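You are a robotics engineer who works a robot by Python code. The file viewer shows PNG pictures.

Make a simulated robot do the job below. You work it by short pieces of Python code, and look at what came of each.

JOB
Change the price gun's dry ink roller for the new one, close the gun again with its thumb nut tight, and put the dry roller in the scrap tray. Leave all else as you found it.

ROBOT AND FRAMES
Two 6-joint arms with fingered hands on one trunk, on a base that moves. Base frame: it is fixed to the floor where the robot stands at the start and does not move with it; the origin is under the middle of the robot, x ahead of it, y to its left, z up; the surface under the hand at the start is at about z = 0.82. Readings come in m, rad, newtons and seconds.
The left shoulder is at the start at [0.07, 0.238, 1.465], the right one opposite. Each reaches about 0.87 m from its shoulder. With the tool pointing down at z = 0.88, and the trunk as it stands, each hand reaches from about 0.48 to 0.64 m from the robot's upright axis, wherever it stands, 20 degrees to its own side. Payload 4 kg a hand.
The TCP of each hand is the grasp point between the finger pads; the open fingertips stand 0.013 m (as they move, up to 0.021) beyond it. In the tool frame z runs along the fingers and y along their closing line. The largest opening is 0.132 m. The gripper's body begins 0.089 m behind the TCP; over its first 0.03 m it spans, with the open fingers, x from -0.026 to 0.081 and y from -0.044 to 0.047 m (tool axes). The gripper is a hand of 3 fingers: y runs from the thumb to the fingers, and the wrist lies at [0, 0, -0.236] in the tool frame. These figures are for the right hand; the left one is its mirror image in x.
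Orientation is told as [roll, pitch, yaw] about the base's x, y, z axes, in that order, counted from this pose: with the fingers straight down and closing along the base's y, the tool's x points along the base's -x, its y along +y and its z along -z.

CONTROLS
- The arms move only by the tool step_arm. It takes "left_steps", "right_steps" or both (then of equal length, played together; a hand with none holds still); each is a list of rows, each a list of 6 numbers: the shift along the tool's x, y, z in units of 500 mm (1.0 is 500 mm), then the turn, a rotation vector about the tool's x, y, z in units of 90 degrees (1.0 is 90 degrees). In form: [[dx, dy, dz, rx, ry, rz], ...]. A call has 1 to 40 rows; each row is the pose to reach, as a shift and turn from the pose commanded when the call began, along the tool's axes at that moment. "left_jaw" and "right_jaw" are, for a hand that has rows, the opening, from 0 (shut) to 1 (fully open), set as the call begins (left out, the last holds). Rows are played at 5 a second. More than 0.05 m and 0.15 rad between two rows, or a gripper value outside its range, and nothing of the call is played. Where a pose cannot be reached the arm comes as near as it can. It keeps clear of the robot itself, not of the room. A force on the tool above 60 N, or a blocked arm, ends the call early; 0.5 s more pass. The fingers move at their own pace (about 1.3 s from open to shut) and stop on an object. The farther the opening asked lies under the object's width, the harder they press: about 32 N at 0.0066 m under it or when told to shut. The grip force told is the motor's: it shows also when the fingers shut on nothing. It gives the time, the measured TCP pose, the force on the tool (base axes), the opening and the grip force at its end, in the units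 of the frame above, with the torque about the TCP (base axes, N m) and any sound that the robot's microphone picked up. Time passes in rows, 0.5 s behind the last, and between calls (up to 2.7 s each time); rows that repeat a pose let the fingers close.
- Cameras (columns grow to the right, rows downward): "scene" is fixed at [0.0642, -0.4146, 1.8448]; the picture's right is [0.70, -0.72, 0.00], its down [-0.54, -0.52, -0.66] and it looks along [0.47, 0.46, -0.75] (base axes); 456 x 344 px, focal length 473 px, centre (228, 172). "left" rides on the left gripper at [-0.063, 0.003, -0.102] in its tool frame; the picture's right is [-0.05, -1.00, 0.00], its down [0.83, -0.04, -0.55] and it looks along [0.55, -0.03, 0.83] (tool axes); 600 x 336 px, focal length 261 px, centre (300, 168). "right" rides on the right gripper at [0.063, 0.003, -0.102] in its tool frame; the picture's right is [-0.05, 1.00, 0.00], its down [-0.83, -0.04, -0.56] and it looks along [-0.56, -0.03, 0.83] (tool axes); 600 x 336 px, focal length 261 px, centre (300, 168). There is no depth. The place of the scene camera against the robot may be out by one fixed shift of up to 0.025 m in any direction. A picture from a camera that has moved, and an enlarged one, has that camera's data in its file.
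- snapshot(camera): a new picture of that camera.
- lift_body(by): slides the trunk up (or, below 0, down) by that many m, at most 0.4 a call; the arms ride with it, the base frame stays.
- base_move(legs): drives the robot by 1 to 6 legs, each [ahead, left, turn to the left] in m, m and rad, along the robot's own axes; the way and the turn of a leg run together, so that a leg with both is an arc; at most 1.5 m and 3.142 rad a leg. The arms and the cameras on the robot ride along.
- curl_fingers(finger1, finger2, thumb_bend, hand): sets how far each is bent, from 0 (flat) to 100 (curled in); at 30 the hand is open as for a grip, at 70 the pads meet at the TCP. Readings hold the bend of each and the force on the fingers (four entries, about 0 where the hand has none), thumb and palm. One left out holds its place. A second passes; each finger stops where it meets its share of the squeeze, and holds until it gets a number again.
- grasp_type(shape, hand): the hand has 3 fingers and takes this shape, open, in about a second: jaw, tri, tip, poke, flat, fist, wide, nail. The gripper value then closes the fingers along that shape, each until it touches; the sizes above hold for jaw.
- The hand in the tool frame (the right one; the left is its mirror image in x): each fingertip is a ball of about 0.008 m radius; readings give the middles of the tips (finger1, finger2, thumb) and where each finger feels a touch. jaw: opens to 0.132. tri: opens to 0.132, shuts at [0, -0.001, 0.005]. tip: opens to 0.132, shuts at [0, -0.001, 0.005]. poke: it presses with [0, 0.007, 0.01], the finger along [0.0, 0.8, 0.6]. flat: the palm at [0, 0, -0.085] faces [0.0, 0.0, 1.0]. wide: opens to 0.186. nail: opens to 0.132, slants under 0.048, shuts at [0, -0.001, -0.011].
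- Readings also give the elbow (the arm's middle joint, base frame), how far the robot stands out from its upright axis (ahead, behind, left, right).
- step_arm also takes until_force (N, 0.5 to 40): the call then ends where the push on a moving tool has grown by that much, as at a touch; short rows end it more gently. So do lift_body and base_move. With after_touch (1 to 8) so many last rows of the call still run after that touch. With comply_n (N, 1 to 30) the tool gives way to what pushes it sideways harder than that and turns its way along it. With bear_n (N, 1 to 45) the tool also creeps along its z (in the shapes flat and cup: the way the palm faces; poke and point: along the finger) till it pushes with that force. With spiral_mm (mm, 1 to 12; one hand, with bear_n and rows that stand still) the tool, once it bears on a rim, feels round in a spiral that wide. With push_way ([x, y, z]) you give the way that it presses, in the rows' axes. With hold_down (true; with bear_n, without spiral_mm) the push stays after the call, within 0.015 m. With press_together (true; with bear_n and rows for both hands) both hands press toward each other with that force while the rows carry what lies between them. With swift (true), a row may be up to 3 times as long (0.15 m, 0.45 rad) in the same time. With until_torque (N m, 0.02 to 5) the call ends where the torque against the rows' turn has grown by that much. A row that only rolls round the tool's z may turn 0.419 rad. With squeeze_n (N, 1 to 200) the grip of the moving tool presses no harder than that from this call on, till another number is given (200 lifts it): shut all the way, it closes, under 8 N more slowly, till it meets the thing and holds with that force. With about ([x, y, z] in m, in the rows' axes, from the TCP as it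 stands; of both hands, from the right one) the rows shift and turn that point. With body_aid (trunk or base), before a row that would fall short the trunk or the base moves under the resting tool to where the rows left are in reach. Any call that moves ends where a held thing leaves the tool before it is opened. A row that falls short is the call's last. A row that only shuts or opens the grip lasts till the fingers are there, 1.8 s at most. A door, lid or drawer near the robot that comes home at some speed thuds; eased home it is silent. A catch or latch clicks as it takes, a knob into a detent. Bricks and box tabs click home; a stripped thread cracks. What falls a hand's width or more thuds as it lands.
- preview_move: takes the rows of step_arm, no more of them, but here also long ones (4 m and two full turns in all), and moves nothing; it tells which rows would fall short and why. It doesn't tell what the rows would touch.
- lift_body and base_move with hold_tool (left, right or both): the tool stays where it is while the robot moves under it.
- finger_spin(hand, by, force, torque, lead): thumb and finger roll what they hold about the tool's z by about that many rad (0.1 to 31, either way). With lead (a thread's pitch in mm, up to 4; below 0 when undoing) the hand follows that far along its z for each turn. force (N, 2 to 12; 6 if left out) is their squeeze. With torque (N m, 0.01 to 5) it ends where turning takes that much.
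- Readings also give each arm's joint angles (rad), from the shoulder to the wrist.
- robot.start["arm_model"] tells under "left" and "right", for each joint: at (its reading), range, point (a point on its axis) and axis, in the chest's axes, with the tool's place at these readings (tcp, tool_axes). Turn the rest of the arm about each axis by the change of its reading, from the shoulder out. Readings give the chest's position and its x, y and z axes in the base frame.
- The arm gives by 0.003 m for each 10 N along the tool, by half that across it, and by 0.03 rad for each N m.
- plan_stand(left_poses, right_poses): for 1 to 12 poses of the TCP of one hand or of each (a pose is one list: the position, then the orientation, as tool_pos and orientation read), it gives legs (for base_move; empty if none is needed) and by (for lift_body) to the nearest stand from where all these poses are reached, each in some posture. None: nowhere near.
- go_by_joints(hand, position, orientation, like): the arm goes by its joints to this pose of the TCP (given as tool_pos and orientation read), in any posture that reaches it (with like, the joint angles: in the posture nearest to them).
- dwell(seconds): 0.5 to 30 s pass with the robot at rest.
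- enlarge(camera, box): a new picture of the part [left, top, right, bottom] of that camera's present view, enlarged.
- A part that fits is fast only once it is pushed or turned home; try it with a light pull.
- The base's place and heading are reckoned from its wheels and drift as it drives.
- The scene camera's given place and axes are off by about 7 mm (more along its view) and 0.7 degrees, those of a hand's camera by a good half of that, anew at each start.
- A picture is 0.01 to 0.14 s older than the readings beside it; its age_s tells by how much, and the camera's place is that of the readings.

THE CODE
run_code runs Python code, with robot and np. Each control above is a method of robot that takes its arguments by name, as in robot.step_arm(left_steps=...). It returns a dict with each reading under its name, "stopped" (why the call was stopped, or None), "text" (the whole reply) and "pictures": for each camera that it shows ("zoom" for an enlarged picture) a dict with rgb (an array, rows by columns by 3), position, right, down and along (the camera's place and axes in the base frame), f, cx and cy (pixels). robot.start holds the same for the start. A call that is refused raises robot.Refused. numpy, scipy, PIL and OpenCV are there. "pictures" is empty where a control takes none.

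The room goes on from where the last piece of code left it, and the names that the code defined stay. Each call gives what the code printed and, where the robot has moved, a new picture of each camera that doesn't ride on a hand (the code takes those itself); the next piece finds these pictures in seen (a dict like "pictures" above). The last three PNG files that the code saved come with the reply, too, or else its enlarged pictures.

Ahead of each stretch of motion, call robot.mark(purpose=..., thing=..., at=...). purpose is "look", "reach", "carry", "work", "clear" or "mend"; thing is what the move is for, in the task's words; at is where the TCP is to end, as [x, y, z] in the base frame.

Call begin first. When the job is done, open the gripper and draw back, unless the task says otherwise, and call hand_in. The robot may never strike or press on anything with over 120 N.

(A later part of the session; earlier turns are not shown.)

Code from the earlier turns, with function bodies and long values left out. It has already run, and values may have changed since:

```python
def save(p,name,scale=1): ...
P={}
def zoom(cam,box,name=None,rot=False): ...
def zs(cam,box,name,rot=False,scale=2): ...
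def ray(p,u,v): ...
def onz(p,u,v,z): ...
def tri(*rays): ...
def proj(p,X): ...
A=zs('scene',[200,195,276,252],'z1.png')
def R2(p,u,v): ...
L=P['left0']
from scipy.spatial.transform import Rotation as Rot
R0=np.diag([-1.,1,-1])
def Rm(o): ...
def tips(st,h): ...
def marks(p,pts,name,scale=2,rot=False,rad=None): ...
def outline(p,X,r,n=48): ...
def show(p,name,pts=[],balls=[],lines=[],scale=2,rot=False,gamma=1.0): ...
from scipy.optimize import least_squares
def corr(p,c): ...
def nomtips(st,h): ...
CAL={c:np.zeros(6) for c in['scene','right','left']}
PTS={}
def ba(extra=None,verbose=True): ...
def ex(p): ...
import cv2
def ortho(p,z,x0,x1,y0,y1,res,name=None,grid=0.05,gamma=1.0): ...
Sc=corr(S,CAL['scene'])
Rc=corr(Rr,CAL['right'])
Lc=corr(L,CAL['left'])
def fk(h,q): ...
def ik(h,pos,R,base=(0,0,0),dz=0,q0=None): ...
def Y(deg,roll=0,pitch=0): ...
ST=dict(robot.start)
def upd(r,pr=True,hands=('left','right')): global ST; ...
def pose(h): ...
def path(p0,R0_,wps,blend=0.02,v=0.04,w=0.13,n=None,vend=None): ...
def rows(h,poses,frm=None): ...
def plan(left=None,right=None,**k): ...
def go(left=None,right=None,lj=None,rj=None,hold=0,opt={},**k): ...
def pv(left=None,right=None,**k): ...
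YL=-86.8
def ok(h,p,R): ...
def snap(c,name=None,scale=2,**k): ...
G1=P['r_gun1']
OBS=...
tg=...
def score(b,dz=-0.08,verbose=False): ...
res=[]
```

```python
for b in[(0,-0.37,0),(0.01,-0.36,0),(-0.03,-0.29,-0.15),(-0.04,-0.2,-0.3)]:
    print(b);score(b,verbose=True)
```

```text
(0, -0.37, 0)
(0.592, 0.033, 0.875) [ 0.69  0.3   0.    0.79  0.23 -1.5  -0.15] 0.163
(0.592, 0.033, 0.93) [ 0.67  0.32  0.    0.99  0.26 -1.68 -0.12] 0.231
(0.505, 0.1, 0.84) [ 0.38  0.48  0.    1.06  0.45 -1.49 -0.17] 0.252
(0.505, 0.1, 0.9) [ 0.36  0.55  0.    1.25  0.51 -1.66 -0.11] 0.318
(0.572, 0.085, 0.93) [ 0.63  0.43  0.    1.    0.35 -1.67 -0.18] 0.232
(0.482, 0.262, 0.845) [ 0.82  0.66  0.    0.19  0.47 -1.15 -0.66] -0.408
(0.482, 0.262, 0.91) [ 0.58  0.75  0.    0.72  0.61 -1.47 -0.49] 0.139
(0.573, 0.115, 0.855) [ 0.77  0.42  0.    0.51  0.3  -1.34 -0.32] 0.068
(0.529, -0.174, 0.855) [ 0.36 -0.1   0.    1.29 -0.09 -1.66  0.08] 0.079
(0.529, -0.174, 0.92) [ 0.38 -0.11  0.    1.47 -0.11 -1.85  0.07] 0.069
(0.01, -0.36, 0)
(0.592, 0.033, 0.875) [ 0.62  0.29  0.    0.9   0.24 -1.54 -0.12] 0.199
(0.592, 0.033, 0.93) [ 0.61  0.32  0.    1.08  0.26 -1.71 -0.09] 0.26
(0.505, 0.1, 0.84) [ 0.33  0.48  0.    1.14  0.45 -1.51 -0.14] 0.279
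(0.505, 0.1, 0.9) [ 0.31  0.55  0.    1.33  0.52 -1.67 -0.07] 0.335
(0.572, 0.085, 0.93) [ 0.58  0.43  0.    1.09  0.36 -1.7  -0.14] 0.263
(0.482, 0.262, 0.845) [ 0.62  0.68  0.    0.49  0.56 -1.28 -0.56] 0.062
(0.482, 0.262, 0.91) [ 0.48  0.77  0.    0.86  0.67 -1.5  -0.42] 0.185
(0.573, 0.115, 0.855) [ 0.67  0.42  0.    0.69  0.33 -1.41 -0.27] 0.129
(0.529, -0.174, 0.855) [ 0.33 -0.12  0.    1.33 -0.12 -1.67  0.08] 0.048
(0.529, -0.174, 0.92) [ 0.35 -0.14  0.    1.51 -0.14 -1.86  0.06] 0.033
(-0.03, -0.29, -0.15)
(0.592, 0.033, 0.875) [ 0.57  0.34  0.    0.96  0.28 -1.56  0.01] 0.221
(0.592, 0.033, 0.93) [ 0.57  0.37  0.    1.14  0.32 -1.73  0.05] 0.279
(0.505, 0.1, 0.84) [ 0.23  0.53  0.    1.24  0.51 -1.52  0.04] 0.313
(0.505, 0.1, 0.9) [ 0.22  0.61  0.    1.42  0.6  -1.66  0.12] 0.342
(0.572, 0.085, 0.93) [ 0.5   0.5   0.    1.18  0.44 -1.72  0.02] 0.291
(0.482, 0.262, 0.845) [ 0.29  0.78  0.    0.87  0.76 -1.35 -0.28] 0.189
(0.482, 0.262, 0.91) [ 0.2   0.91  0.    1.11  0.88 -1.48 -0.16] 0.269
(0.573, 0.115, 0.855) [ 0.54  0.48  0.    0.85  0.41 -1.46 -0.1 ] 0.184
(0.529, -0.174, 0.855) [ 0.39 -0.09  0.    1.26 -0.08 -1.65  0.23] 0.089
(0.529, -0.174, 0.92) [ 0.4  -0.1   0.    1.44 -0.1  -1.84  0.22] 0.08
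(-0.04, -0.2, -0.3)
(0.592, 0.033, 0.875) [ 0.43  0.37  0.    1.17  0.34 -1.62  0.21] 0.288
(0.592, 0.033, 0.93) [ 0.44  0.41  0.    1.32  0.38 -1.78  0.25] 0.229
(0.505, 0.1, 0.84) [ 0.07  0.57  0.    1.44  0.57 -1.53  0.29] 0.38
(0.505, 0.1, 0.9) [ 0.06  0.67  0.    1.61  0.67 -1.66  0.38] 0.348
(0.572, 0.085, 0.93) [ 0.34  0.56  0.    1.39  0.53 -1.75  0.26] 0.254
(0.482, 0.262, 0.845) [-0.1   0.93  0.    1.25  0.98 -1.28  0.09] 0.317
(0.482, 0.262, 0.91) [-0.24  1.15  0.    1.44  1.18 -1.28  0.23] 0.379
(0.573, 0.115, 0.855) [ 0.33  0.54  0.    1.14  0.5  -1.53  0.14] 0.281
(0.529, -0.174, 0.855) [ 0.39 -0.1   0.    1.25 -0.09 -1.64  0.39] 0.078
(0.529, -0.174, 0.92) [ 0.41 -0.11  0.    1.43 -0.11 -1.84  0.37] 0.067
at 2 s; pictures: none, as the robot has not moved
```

```python
score((-0.01,-0.30,-0.12),verbose=True)
robot.mark(purpose='reach',thing='thumb nut',at=[0.59,0.033,0.925])
r=upd(robot.base_move(legs=[[0.008,-0.30,-0.12]]));print(r['robot x, y, heading'],r['chest position'],r['chest axes'])
P['left2']=snap('left','z1.png');P['scene2']=snap('scene','z2.png',pts=[PTS[k] for k in PTS]);print(P['scene2']['position'])
```

```text
(0.592, 0.033, 0.875) [ 0.52  0.33  0.    1.04  0.29 -1.59  0.01] 0.248
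(0.592, 0.033, 0.93) [ 0.52  0.37  0.    1.21  0.32 -1.75  0.05] 0.255
(0.505, 0.1, 0.84) [ 0.2   0.53  0.    1.29  0.52 -1.53  0.03] 0.33
(0.505, 0.1, 0.9) [ 0.19  0.61  0.    1.46  0.6  -1.67  0.11] 0.336
(0.572, 0.085, 0.93) [ 0.46  0.5   0.    1.24  0.45 -1.73  0.02] 0.272
(0.482, 0.262, 0.845) [ 0.26  0.78  0.    0.91  0.77 -1.36 -0.28] 0.204
(0.482, 0.262, 0.91) [ 0.18  0.91  0.    1.14  0.9  -1.48 -0.16] 0.281
(0.573, 0.115, 0.855) [ 0.5   0.48  0.    0.93  0.42 -1.49 -0.1 ] 0.211
(0.529, -0.174, 0.855) [ 0.33 -0.11  0.    1.33 -0.11 -1.67  0.2 ] 0.057
(0.529, -0.174, 0.92) [ 0.36 -0.13  0.    1.51 -0.13 -1.86  0.18] 0.044
t 5.0 stopped: None
  left [0.4827, -0.1359, 0.9286] [ 0.   0.1 -7. ] F [-0.2, -0.2, -0.4] T [0.0, 0.01, 0.02] w 0.1319 g 0.1 ff [0.0, 0.1, 0.0, 0.0, 0.1, 0.0]
  right [0.5529, -0.5456, 1.0117] [ 0.1  0.1 -7. ] F [-0.3, 0.6, -0.8] T [-0.03, 0.01, -0.02] w 0.1319 g 0.0 ff [0.0, 0.0, 0.0, 0.0, 0.1, 0.0]
[-0.0132, -0.2983, -0.124] [-0.0039, -0.3012, 1.384] [[0.9925, -0.1221, -0.0028], [0.1221, 0.9925, 0.0009], [0.0027, -0.0012, 1.0]]
[ 0.0642 -0.4146  1.8448]
at 5 s; pictures: scene, z1.png, z2.png
```

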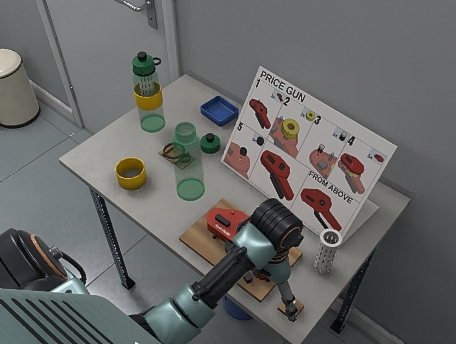

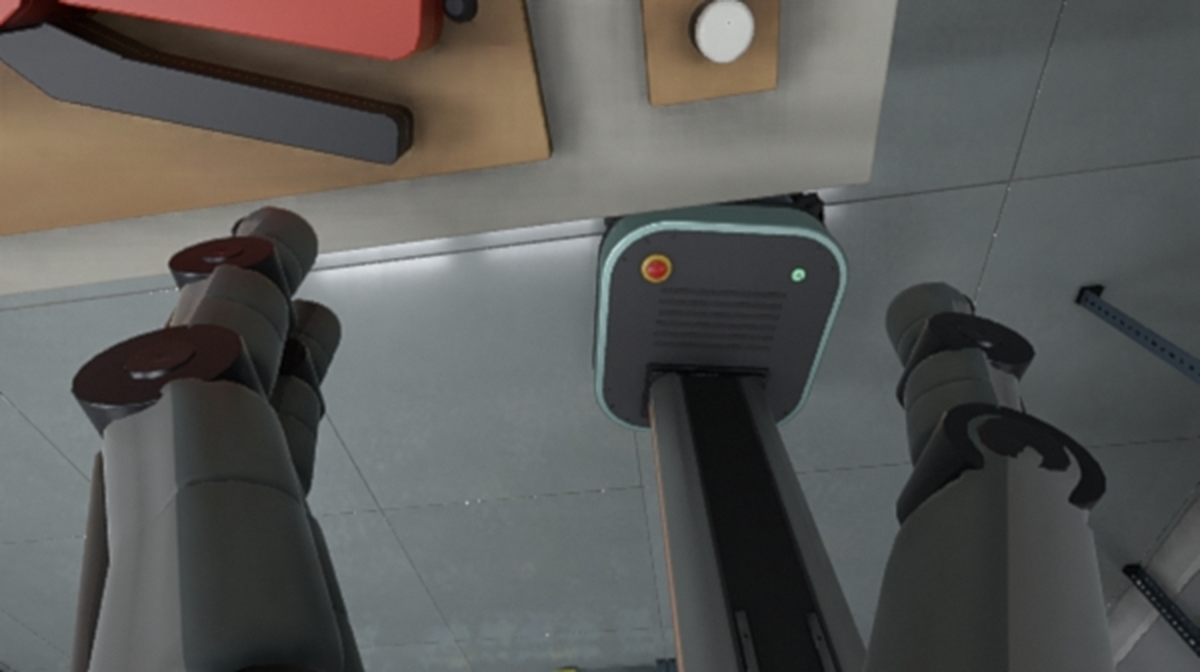

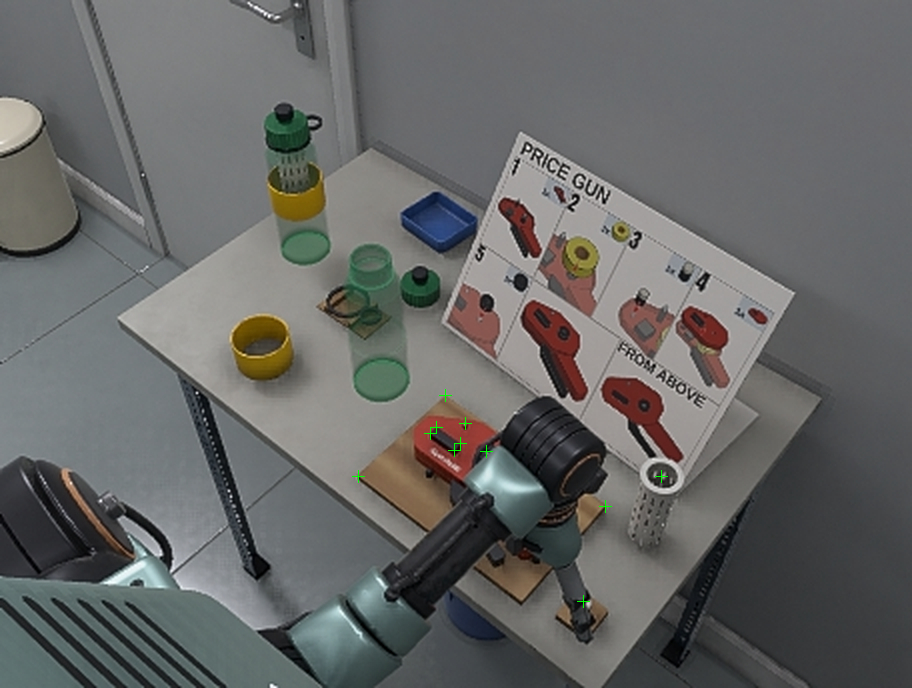

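```python
P['l_rol2']=zs('left',[310,0,410,56],'z1.png')
zs('scene',[200,280,276,337],'z2.png')
zs('scene',[296,125,386,193],'z3.png')
print(P['l_rol2']['position'])
```

```text
[ 0.5455 -0.1411  1.0304]
at 5 s; pictures: z1.png, z2.png, z3.png
```

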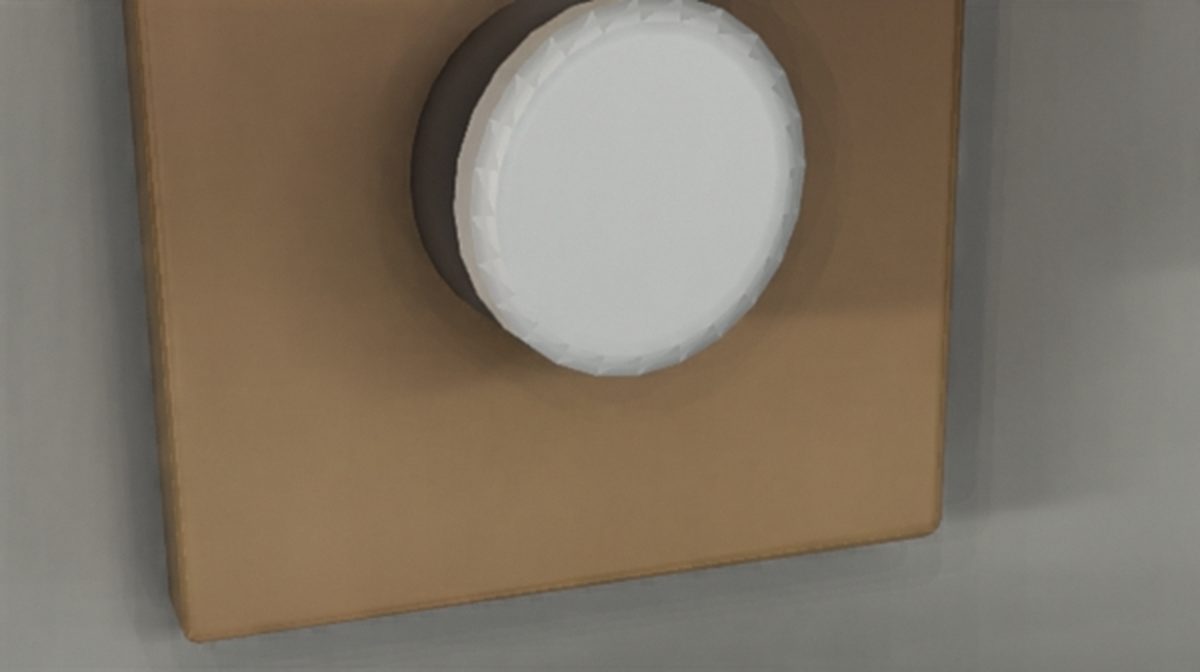

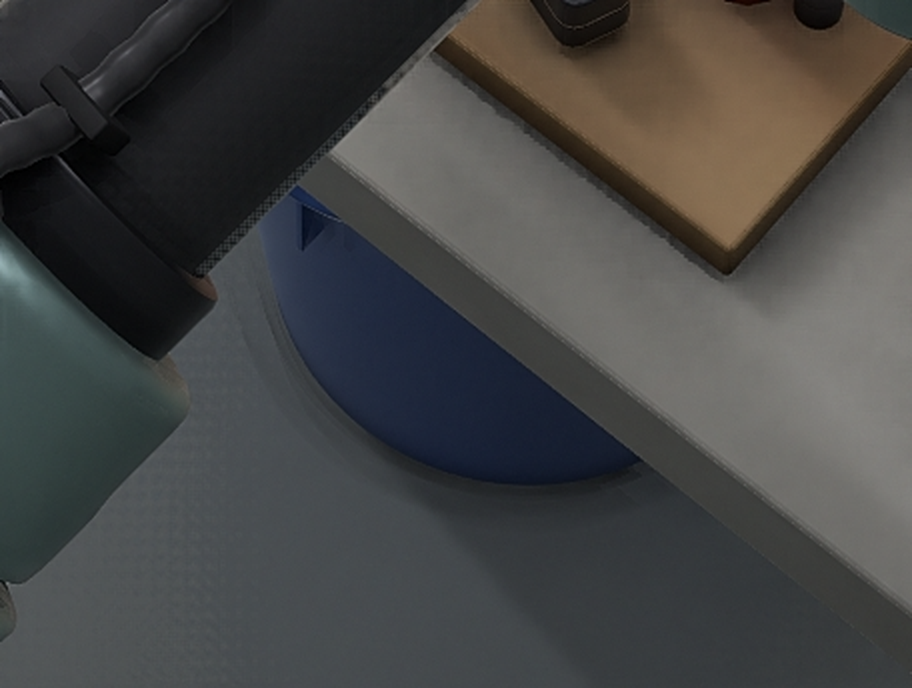

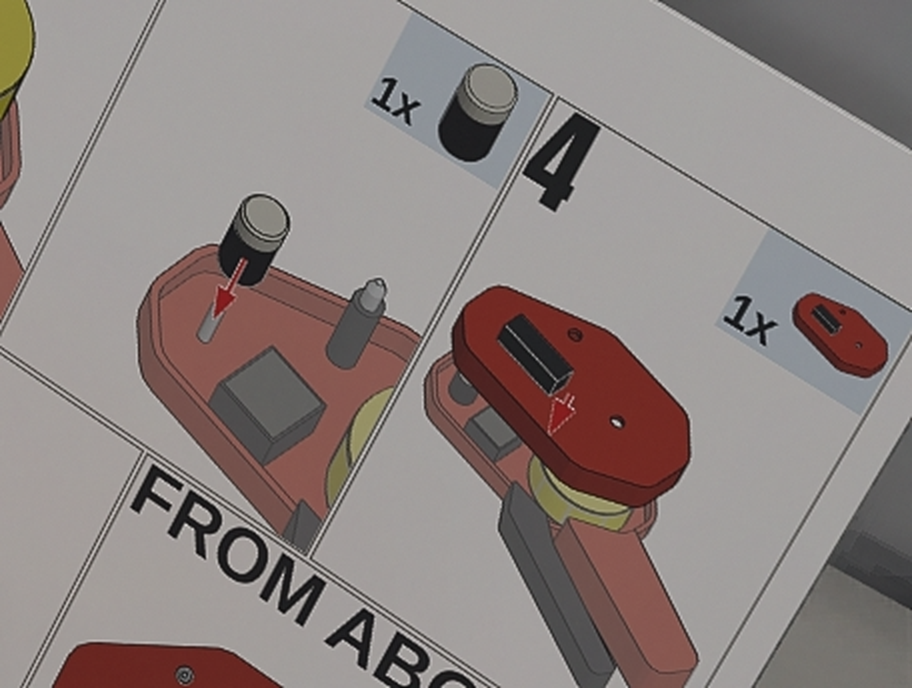

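```python
W=[((0.590,0.033,0.925),Y(YL))]
pv(left=W)
robot.mark(purpose='reach',thing='thumb nut',at=[0.590,0.033,0.925])
r=go(left=W,lj=0.046);print(r['left_fingertips'],r['left_bend'],r['left_joint angles'])
P['left3']=snap('left','z1.png',pts=[PTS[k] for k in PTS if k[0] in 'hnp'],balls=tips(ST,'left'))
```

```text
every row is in reach
left fingertips at the last pose, as now bent (base frame): [[0.664, 0.027, 0.921], [0.662, 0.051, 0.921], [0.514, 0.03, 0.922]]
t 8.1 stopped: None
  left [0.5908, 0.0338, 0.9249] [ -0.2   0.  -86.5] F [-1.0, -0.4, -0.8] T [0.02, 0.02, -0.02] w 0.0458 g 0.0 ff [0.1, 0.1, 0.1, 0.1, 0.0, 0.1]
  > left joints allow a turn about the tool's z of: [2.967, -2.967]
[[-0.0118, 0.03, 0.0051], [0.012, 0.0302, 0.0054], [0.0004, -0.0322, 0.0038]] [57.0, 57.0, 56.0] [0.494, 0.375, 0.0, 1.234, 0.335, -1.747, 0.059]
at 8 s; pictures: scene, z1.png
```

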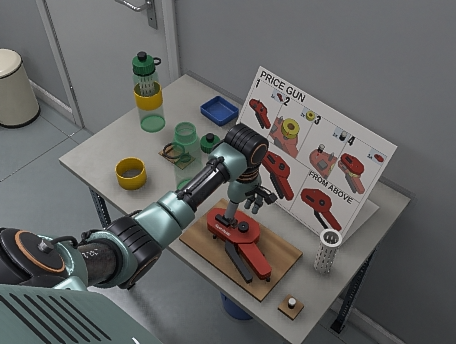

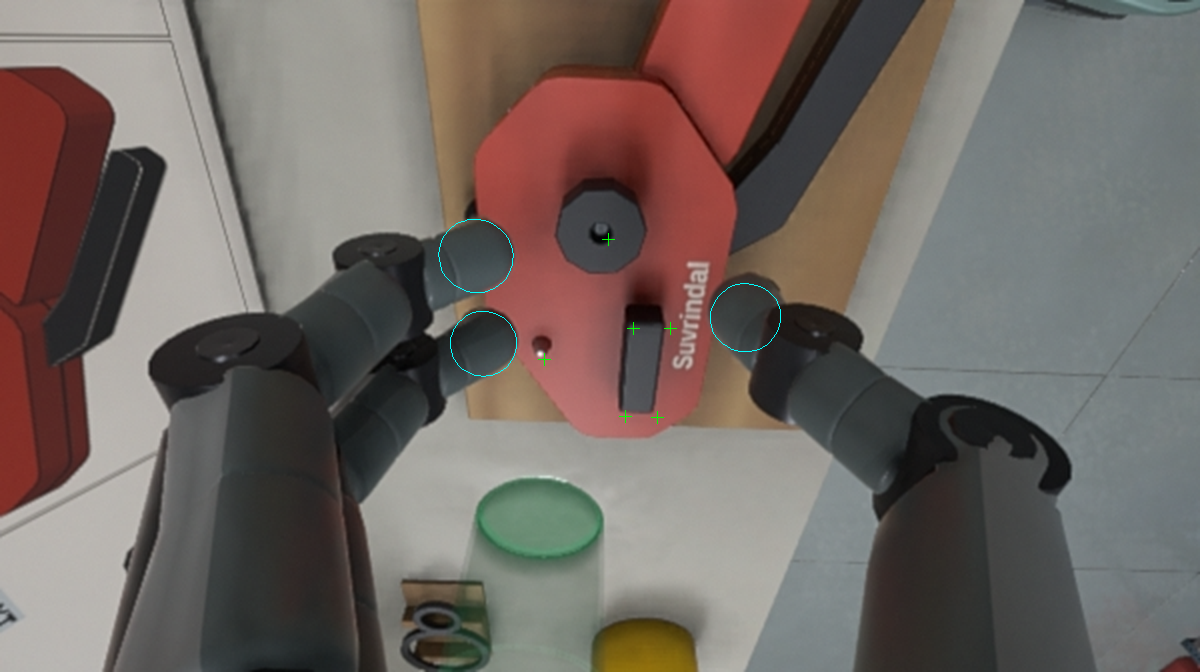

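```python
ST3=dict(ST)
P['l_gun3']=zoom('left',[205,80,405,222]);show(corr(P['l_gun3'],CAL['left']),'z1.png',balls=tips(ST,'left'),gamma=.7)
P['l_nut3']=zoom('left',[250,85,350,141]);show(corr(P['l_nut3'],CAL['left']),'z2.png',gamma=.7)
P['s3']=zoom('scene',[205,190,281,247]);show(corr(P['s3'],CAL['scene']),'z3.png',balls=tips(ST,'left'),gamma=.7)
```

```text
at 8 s; pictures: z1.png, z2.png, z3.png
```

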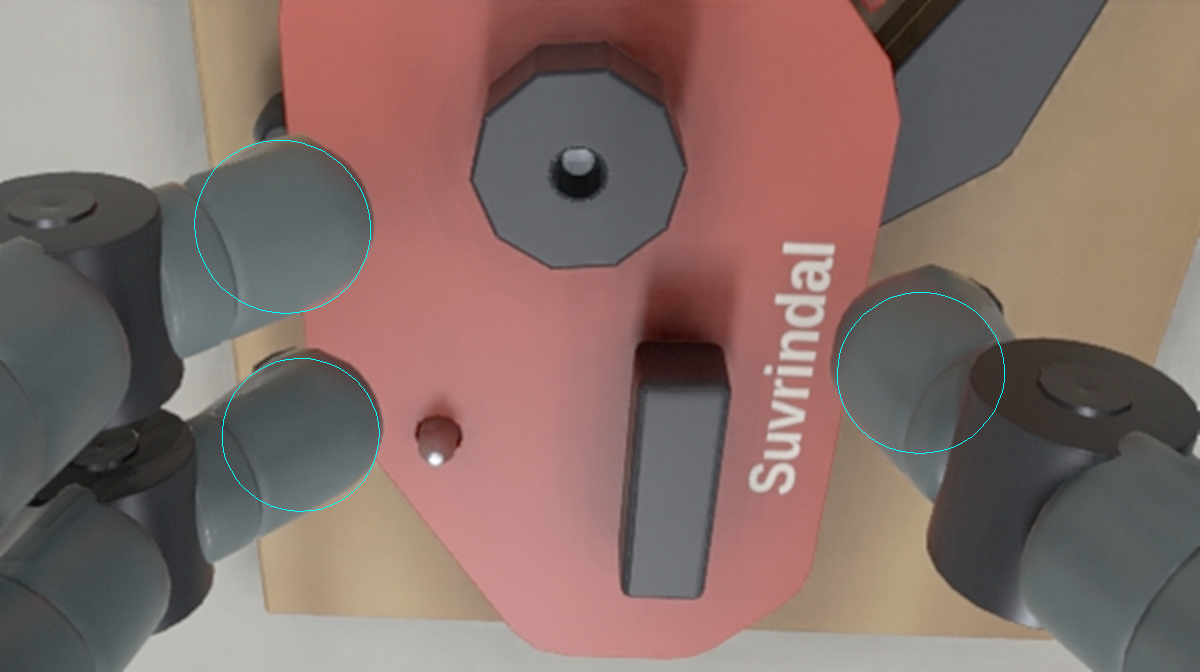

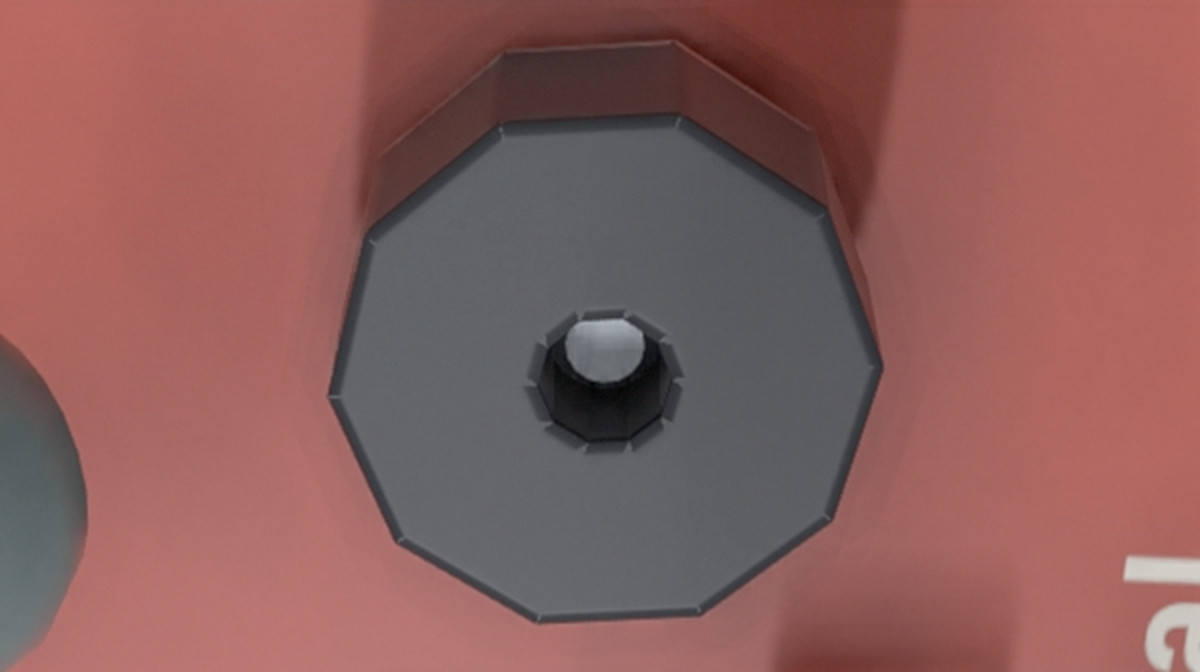

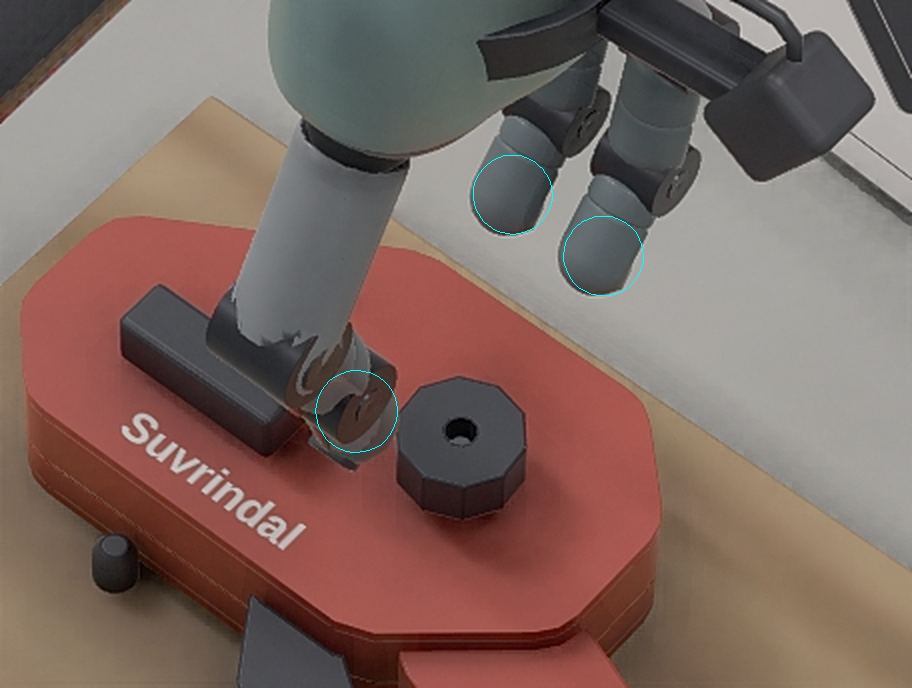

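```python
OBS1=list(OBS)
# entries: cam,pic,uv,point,sigma,frame of camera, frame of fixed point
O2=[o+(1,1) for o in OBS1]
t3=tips(ST3,'left');g=P['l_gun3']
O2+=[('left',P['l_nut3'],(605,381),'nut',.0002,2,2),('left',g,(436,459),'pin',.0003,2,2),('left',g,(268,611),'board_farleft',.0005,2,2),
('left',g,(626,596),'h_far_left',.0007,2,2),('left',g,(704,598),'h_near_left',.0007,2,2),('left',g,(639,387),'h_far_right',.0007,2,2),('left',g,(728,388),'h_near_right',.0007,2,2),
('left',g,(285,225),t3[0],.0005,2,2),('left',g,(304,432),t3[1],.0005,2,2),('left',g,(919,365),t3[2],.001,2,2),
('scene',P['s3'],(600,256),t3[0],.0006,1,2),('scene',P['s3'],(511,196),t3[1],.0006,1,2),
('left',P['l_rol2'],(641,186),'roller',.0003,2,2),
('left',P['left2'],(550,157),'board_nr',.0006,2,2),('scene',zoom('scene',[200,280,276,337]),(729,250),'board_nr',.0006,1,1),
('left',g,(438,436),'pinhole',.0004,2,2),('right',G1,(971,481),'pinhole',.0005,1,1),('scene',A,(391,223),'pinhole',.0005,1,1)]
DR=np.zeros(3)
def f12(X,d):
    c=np.array([.55,0,0]);return Rot.from_euler('z',d[2]).as_matrix()@(np.array(X)-c)+c+[d[0],d[1],0]
def cam12(q,d):
    q=dict(q);Rz=Rot.from_euler('z',d[2]).as_matrix();q['position']=f12(q['position'],d)
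    for k in('right','down','along'):q[k]=Rz@q[k]
    return q
def ba2(extra=None,verbose=True):
    global DR
    names=sorted({o[3] for o in O2 if isinstance(o[3],str)})
    cams=['scene','right','left']
    x0=np.concatenate([CAL[c] for c in cams]+[DR]+[PTS.get(n,np.array([.58,.05,.84])) for n in names])
    sig={'scene':np.array([.016,.016,.02,.01,.01,.01]),'right':np.array([.004,.004,.007,.006,.006,.006]),'left':np.array([.004,.004,.007,.006,.006,.006])}
    def f(x):
        cal={c:x[6*i:6*i+6] for i,c in enumerate(cams)};d=x[18:21]
        pts={n:x[21+3*i:24+3*i] for i,n in enumerate(names)}
        r=[];cache={}
        for c,p,uv,X,s,fc,fp in O2:
            if id(p) not in cache:
                q=corr(p,cal[c])
                cache[id(p)]=cam12(q,d) if fc==1 else q
            q=cache[id(p)]
            X=pts[X] if isinstance(X,str) else (f12(X,d) if fp==1 else X)
            z=(X-q['position'])@q['along']
            r+=list((proj(q,X)-np.array(uv)/2)*z/q['f']/s)
        for c in cams: r+=list(cal[c]/sig[c])
        r+=list(d/np.array([.006,.006,.01]))
        if extra: r+=list(extra(pts))
        return np.array(r)
    s=least_squares(f,x0,x_scale=0.01)
    cov=np.sqrt(np.diag(np.linalg.inv(s.jac.T@s.jac)))
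    for i,c in enumerate(cams): CAL[c]=s.x[6*i:6*i+6]
    DR=s.x[18:21]
    for i,n in enumerate(names): PTS[n]=s.x[21+3*i:24+3*i]
    if verbose:
        for i,c in enumerate(cams): print(c,CAL[c],cov[6*i:6*i+6])
        print('drift',DR,cov[18:21])
        for i,n in enumerate(names): print(n,PTS[n],cov[21+3*i:24+3*i])
        print('cost',s.cost,len(O2)); 
        for i,o in enumerate(O2):
            if np.abs(s.fun[2*i:2*i+2]).max()>2: print('  big',i,o[0],o[2],o[3],s.fun[2*i:2*i+2])
def ex(p):
    b=[p[k][2] for k in('board_nl','board_fr','board_farleft','board_nr')]
    h=[p[k][2] for k in('h_far_left','h_near_left','h_near_right','h_far_right')]
    return list((b-np.mean(b))/.0003)+list((h-np.mean(h))/.0003)+list((p['pin'][:2]-p['pinhole'][:2])/.0004)
ba2(ex)
def CC(p,c='left'): return corr(p,CAL[c]) if c=='left' else cam12(corr(p,CAL[c]),DR)
q=CC(P['l_nut3']);zt=PTS['nut'][2]
V=np.array([onz(q,u/2,v/2,zt) for u,v in[(500,124),(681,114),(829,213),(883,367),(832,520),(700,615),(537,623),(397,543),(329,398),(366,238)]]);c=V.mean(0)
print(c,np.linalg.norm(V-c,axis=1),np.degrees(np.arctan2(V[:,1]-c[1],V[:,0]-c[0])))
for (u,v),X in[((505,52),V[0]),((675,40),V[1])]:
    print('nut bottom',tri(R2(q,u,v),(X,np.array([0,0,1.]))))
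print('stud top',tri(R2(q,604,349),(c,np.array([0,0,1.]))))
```

```text
scene [ 0.01   -0.0134  0.0167 -0.0006 -0.0015  0.0004] [0.0045 0.0039 0.0021 0.0036 0.004  0.002 ]
right [-0.0027  0.0033 -0.009   0.0048 -0.0013 -0.0028] [0.0006 0.0005 0.0006 0.0025 0.0025 0.0021]
left [-0.0029 -0.0006  0.0001 -0.004  -0.0005  0.0055] [0.0007 0.0006 0.0007 0.0038 0.0042 0.0033]
drift [ 0.0017 -0.0002  0.0066] [0.0006 0.0006 0.0034]
board_farleft [0.6447 0.1583 0.831 ] [0.0007 0.0008 0.0011]
board_fr [ 0.6611 -0.1048  0.831 ] [0.0007 0.0006 0.0011]
board_nl [0.4756 0.1447 0.831 ] [0.0009 0.0011 0.0011]
board_nr [ 0.4938 -0.1161  0.8311] [0.0006 0.0006 0.0011]
h_far_left [0.5767 0.1052 0.8765] [0.0006 0.001  0.0012]
h_far_right [0.5798 0.0655 0.8765] [0.0006 0.0009 0.0012]
h_near_left [0.5644 0.1041 0.8765] [0.0006 0.001  0.0012]
h_near_right [0.5674 0.0641 0.8765] [0.0006 0.0009 0.0012]
infuser [ 0.6678 -0.162   0.9516] [0.0026 0.001  0.0038]
nut [0.5923 0.0329 0.8795] [0.0003 0.0006 0.001 ]
pin [0.6088 0.0862 0.8701] [0.0004 0.0007 0.001 ]
pinhole [0.6089 0.0862 0.8639] [0.0005 0.0007 0.0011]
roller [ 0.5318 -0.174   0.8582] [0.0005 0.0005 0.0019]
cost 27.156370887462117 57
  big 30 scene (605, 508) board_fr [ 0.2477 -2.5364]
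[0.5923 0.0329 0.8795] [0.014  0.014  0.0138 0.0138 0.0138 0.0138 0.0138 0.0138 0.0138 0.0138] [ -62.8246  -98.6487 -135.0772 -170.6716  153.1256  117.0492   81.2517
   45.5266    9.5553  -26.5514]
nut bottom (array([0.5987, 0.0204, 0.8684]), [4.3144923783237996e-06, 4.314492378449763e-06])
nut bottom (array([0.5902, 0.0191, 0.868 ]), [1.3091321043957038e-06, 1.3091321044197784e-06])
stud top (array([0.5923, 0.0329, 0.8753]), [2.352343846429033e-05, 2.3523438464047552e-05])
at 8 s; pictures: 120_zoom.png
```

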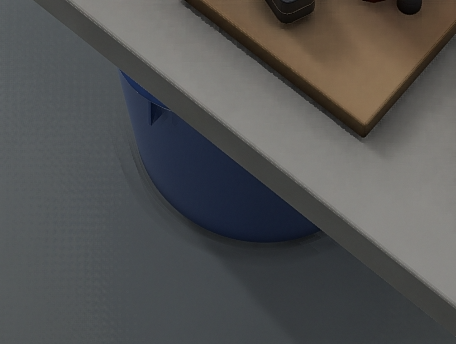

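```python
NUT=np.array([0.5923,0.0329,0.8795])
robot.mark(purpose='reach',thing='thumb nut',at=list(NUT))
r=go(left=[(NUT,Y(YL))],lj=0.038,v=0.016)
P['l_nut4']=zoom('left',[220,110,380,200]);show(CC(P['l_nut4']),'z1.png',pts=[PTS['nut'],PTS['pin']],balls=tips(ST,'left'),gamma=.7)
P['s4']=zoom('scene',[205,190,281,247]);show(CC(P['s4'],'scene'),'z2.png',balls=tips(ST,'left'),gamma=.7)
```

```text
t 10.3 stopped: None
  left [0.59, 0.0332, 0.8801] [  0.3  -0.2 -87. ] F [-0.8, 0.0, -0.9] T [-0.02, -0.01, 0.01] w 0.038 g 0.0 ff [0.0, 0.0, 0.0, 0.0, 0.0, 0.0]
  > left joints allow a turn about the tool's z of: [2.967, -2.967]
at 10 s; pictures: scene, z1.png, z2.png
```

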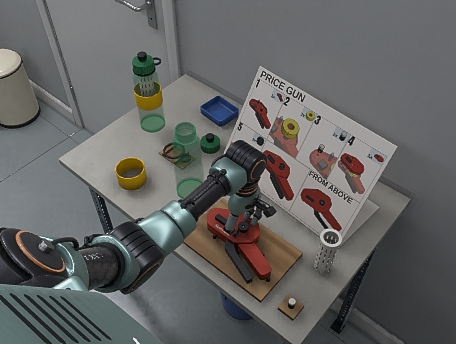

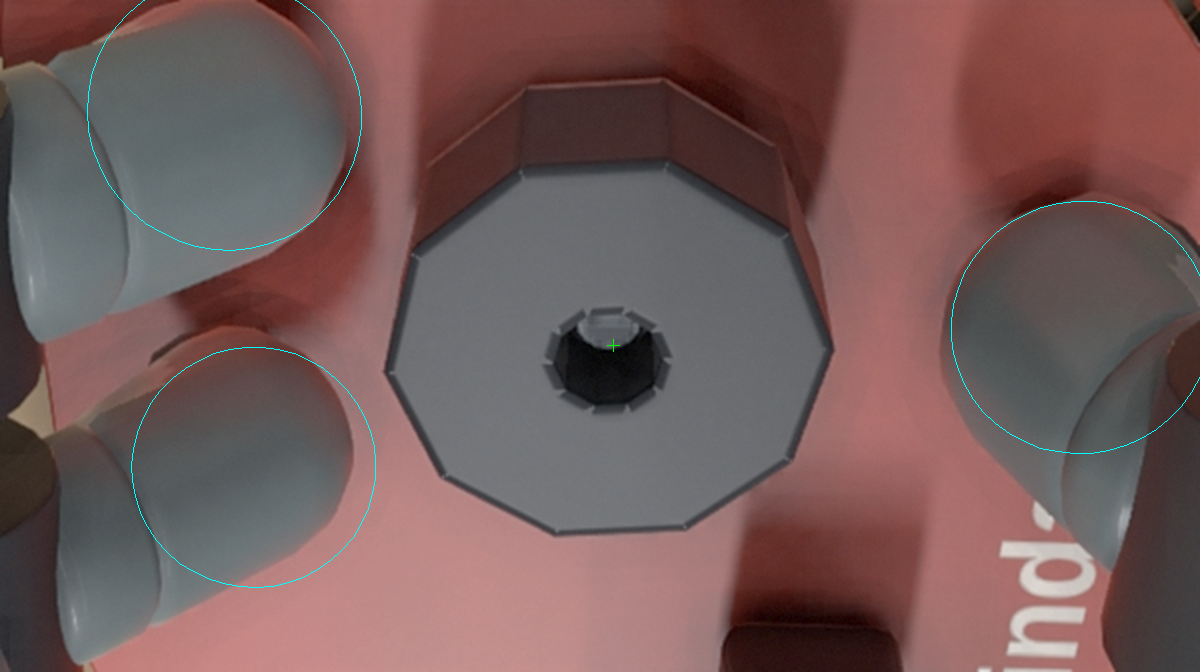

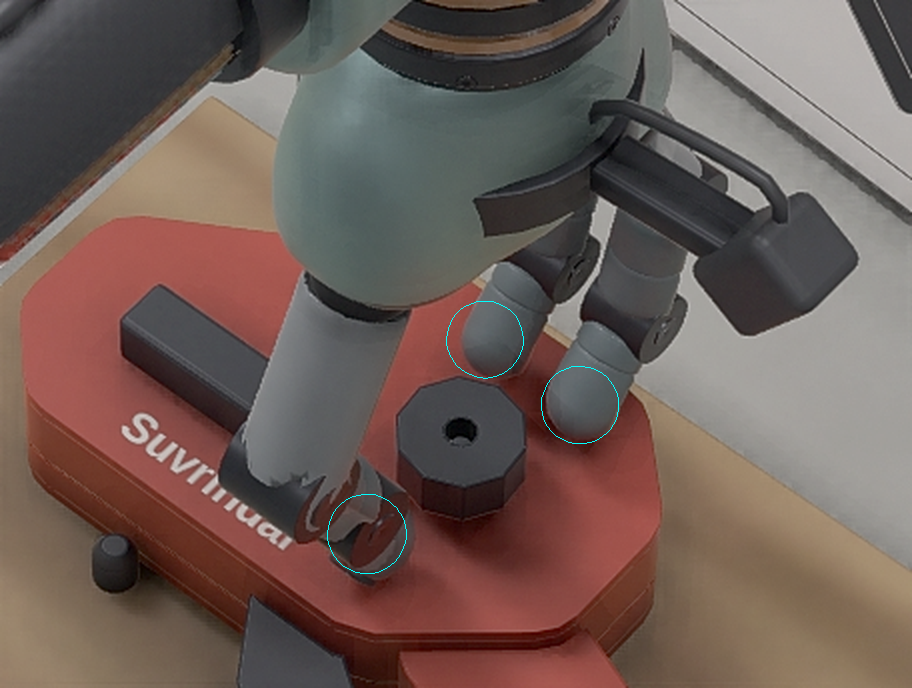

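```python
def intool(p,S_,h='left'):
    pos=np.array(S_[h+'_tool_pos']);R=Rm(S_[h+'_orientation'])
    return R.T@(np.array(p['position'])-pos),R.T@np.array([p['right'],p['down'],p['along']]).T
for p,S_ in[(L,robot.start),(P['left3'],ST3),(P['l_nut4'],ST)]:
    a,b=intool(p,S_);print(a,b.T.ravel())
r=robot.snapshot(camera='left');print({k:v for k,v in r.items() if k.startswith('left_')},r['pictures']['left']['position'])
```

```text
[-0.0615  0.0024 -0.1029] [-0.052  -0.9987 -0.0029  0.8311 -0.0417 -0.5546  0.5537 -0.0312  0.8321]
[-0.0623  0.002  -0.1017] [-0.0512 -0.9987  0.001   0.8314 -0.0432 -0.5541  0.5533 -0.0275  0.8325]
[-0.0623  0.0032 -0.1025] [-0.0501 -0.9988 -0.0002  0.8318 -0.0416 -0.5537  0.5529 -0.028   0.8328]
{} [ 0.5959 -0.0286  0.9828]
at 10 s; pictures: none, as the robot has not moved
```

```python
for k in('left0','left1','right0','right1'): print(k,P[k]['position'],P[k]['right'],P[k]['along'])
CO=np.array([-0.0625,0.003,-0.1022]);CM=np.array([[-0.0511,-0.9987,-0.0005],[0.8314,-0.0422,-0.5541],[0.5533,-0.029,0.8325]]).T
U,_,Vt=np.linalg.svd(CM);CM=U@Vt
def toolcam(p):
    q=dict(p);q['position']=CO.copy();q['right'],q['down'],q['along']=CM.T
    return corr(q,CAL['left'])
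def toolpose(p):
    R=np.array([p['right'],p['down'],p['along']]).T@CM.T
    return np.array(p['position'])-R@CO,R
def eul(R): return np.degrees(Rot.from_matrix(R@R0).as_euler('xyz'))
for k in('left0','left1','left2','left3','l_nut4'):
    a,b=toolpose(P[k]);print(k,a,eul(b))
def fitnut(p,uv,Rn=0.01382,tilt=False):
    q=toolcam(p);uv=np.array(uv)/2;n=len(uv)
    def f(x):
        a=x[3]+np.arange(n)*np.pi/5*sgn
        V=np.stack([Rn*np.cos(a),Rn*np.sin(a),0*a],1)
        if tilt: V=V@Rot.from_rotvec([x[4],x[5],0]).as_matrix().T
        return (np.array([proj(q,v+x[:3]) for v in V])-uv).ravel()
    best=None
    for sgn in(1,-1):
        for a0 in(0,2,4):
            s=least_squares(f,[0,0,0,a0]+[0,0]*tilt)
            if best is None or s.cost<best.cost:best=s
    return best.x,best.cost
print(fitnut(P['l_nut3'],[(500,124),(681,114),(829,213),(883,367),(832,520),(700,615),(537,623),(397,543),(329,398),(366,238)]))
print(fitnut(P['l_nut4'],[(520,169),(668,160),(790,232),(833,350),(794,461),(687,528),(556,535),(442,477),(385,373),(412,254)]))
```

```text
left0 [0.5295 0.2254 1.1111] [ 0.053  -0.9986  0.0028] [-0.5553 -0.0318 -0.831 ]
left1 [0.5292 0.2262 1.031 ] [ 0.0521 -0.9987  0.0013] [-0.5555 -0.0301 -0.8309]
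right0 [ 0.5246 -0.1712  1.194 ] [ 0.052   0.9987 -0.0015] [ 0.5537 -0.03   -0.8322]
right1 [ 0.5242 -0.172   1.1151] [0.0513 0.9986 0.001 ] [ 0.5538 -0.0277 -0.8322]
left0 [0.4668 0.222  1.0091] [-0.1316  0.1445  0.106 ]
left1 [0.4664 0.2231 0.929 ] [-0.0483  0.1529  0.0531]
left2 [ 0.4826 -0.1365  0.9285] [ 0.0137  0.2644 -6.8549]
left3 [0.59   0.034  0.9244] [ -0.0779   0.0035 -86.5119]
l_nut4 [0.5903 0.0333 0.8804] [  0.3662  -0.2023 -87.034 ]
(array([-0.0014,  0.0024,  0.0445,  2.7263]), np.float64(3.227102147776069))
(array([-0.    ,  0.0022, -0.0001,  2.7177]), np.float64(2.958648773783672))
at 10 s; pictures: none, as the robot has not moved
```

```python
def rel(h,steps,jaw=None,**k):
    a={h+'_steps':[[float(s[0]/.5),float(s[1]/.5),float(s[2]/.5)]+[float(x/(np.pi/2)) for x in (s[3:] if len(s)>3 else (0,0,0))] for s in steps]}
    if jaw is not None:a[h+'_jaw']=jaw/0.132
    return upd(robot.step_arm(**a,**k),hands=[h])
r=rel('left',[(0,0.002,0)],jaw=0.031)
robot.mark(purpose='work',thing='thumb nut',at=list(NUT))
r=upd(robot.finger_spin(hand='left',by=-6.28,force=10,lead=-1.0),hands=['left']);print(r['left_fingertips'],r['left_bend']);print(r.keys())
P['l_nut5']=zoom('left',[220,110,380,200]);show(CC(P['l_nut5']),'z1.png',gamma=.7)
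P['s5']=zoom('scene',[205,190,281,247]);show(CC(P['s5'],'scene'),'z2.png',gamma=.7)
```

```text
t 11.5 stopped: None
  left [0.5929, 0.0331, 0.8813] [  0.3  -0.2 -87. ] F [0.8, 0.1, -0.5] T [0.01, 0.04, -0.02] w 0.0315 g 0.0 ff [0.0, 0.0, 0.0, 0.0, 0.1, 0.0]
  > left joints allow a turn about the tool's z of: [2.967, -2.967]
t 48.4 stopped: None
  left [0.592, 0.0334, 0.8822] [  0.1   0.3 -87.7] F [1.0, -0.4, -0.1] T [0.03, -0.02, -0.02] w 0.0261 g 0.1 ff [0.1, 0.0, 0.0, 0.0, 0.0, 0.1]
  > fingers rolled: -6.283
  > strokes: 4
[[-0.0123, 0.022, 0.0048], [0.0123, 0.0206, 0.0039], [-0.0001, -0.0231, 0.0055]] [62.0, 62.0, 62.0]
dict_keys(['stopped', 'text', 'time', 'left_tool_pos', 'left_orientation', 'left_ft_force', 'left_mean force', 'left_ft_torque', 'left_width', 'left_grip_force', 'left_shape', 'left_bend', 'left_finger forces', 'left_fingertips', 'left_joint angles', 'left_elbow', 'right_tool_pos', 'right_orientation', 'right_ft_force', 'right_mean force', 'right_ft_torque', 'right_width', 'right_grip_force', 'right_shape', 'right_bend', 'right_finger forces', 'right_fingertips', 'right_joint angles', 'right_elbow', 'trunk travel left (down, up)', 'robot x, y, heading', 'stands out', 'chest position', 'chest axes', 'fingers rolled', 'strokes', 'pictures'])
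at 48 s; pictures: scene, z1.png, z2.png
```

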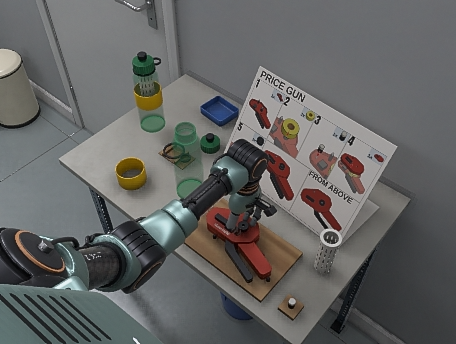

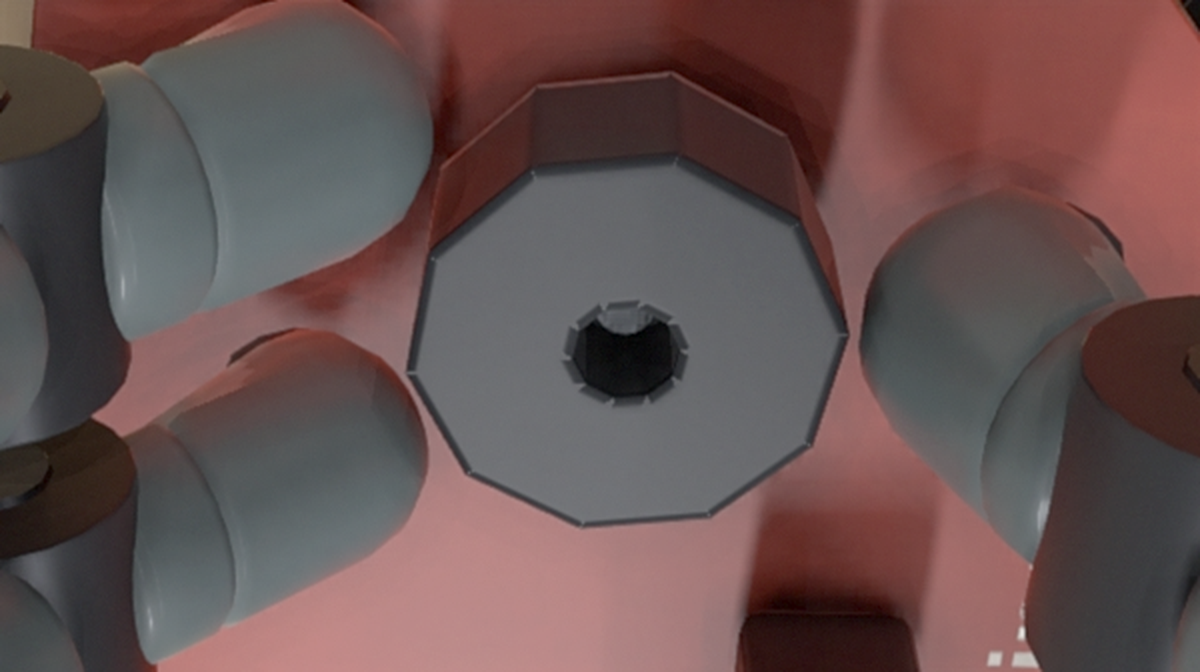

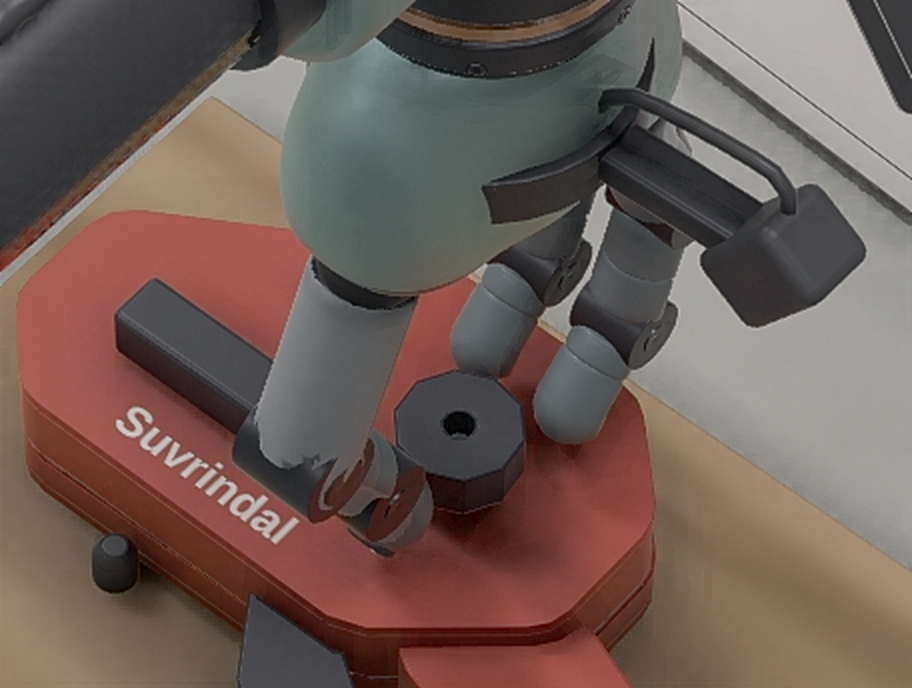

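```python
x,c=fitnut(P['l_nut5'],[(532,171),(677,155),(801,223),(848,335),(813,446),(711,517),(582,526),(467,473),(407,372),(430,258)]);print(x,c)
a,b=toolpose(P['l_nut5']);print(a+b@x[:3], pose('left')[0]+pose('left')[1]@x[:3])
def shift(pa,pb,box):
    A_=cv2.cvtColor(np.asarray(pa['rgb']).astype(np.uint8),cv2.COLOR_RGB2GRAY).astype(np.float32);B_=cv2.cvtColor(np.asarray(pb['rgb']).astype(np.uint8),cv2.COLOR_RGB2GRAY).astype(np.float32)
    A_=cv2.resize(A_,None,fx=4,fy=4,interpolation=cv2.INTER_CUBIC);B_=cv2.resize(B_,None,fx=4,fy=4,interpolation=cv2.INTER_CUBIC)
    l,t,r_,b_=[2*v for v in box];m=24
    m=min(m,l,t)
    res=cv2.matchTemplate(B_[t-m:b_+m,l-m:r_+m],A_[t:b_,l:r_],cv2.TM_CCOEFF_NORMED);_,mx,_,loc=cv2.minMaxLoc(res)
    return (np.array(loc)-m)/2,round(mx,2)
for n,bx in[('board',(180,85,250,130)),('peg',(85,545,130,600)),('text',(115,405,215,500)),('handle',(110,275,190,370)),('nut hole',(440,412,482,450)),('trigger',(230,590,300,670)),('grip',(390,640,470,670)),('nose',(14,430,70,500))]:
    print(n,shift(P['s4'],P['s5'],bx))
q=CC(P['s5'],'scene');X=PTS['nut']
for d in np.eye(3): print(d,2*(proj(q,X+d*.001)-proj(q,X)))
P['s5b']=zs('scene',[225,225,301,290],'z1.png')
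P['l5']=snap('left','z2.png')
```

```text
[0.0008 0.001  0.002  2.6782] 3.3480292628642103
[0.5928 0.0338 0.8799] [0.593  0.0342 0.8802]
board (array([2.5, 1.5]), 0.96)
peg (array([0., 0.]), 1.0)
text (array([-6., -6.]), 0.99)
handle (array([-5., -6.]), 0.99)
nut hole (array([-2. , -5.5]), 0.93)
trigger (array([-0.5, -2. ]), 0.96)
grip (array([-0.5, -4.5]), 0.97)
nose (array([-3. , -1.5]), 0.94)
[1. 0. 0.] [ 3.3467 -2.8692]
[0. 1. 0.] [-3.5424 -2.8247]
[0. 0. 1.] [ 0.1129 -2.8017]
at 48 s; pictures: z1.png, z2.png
```

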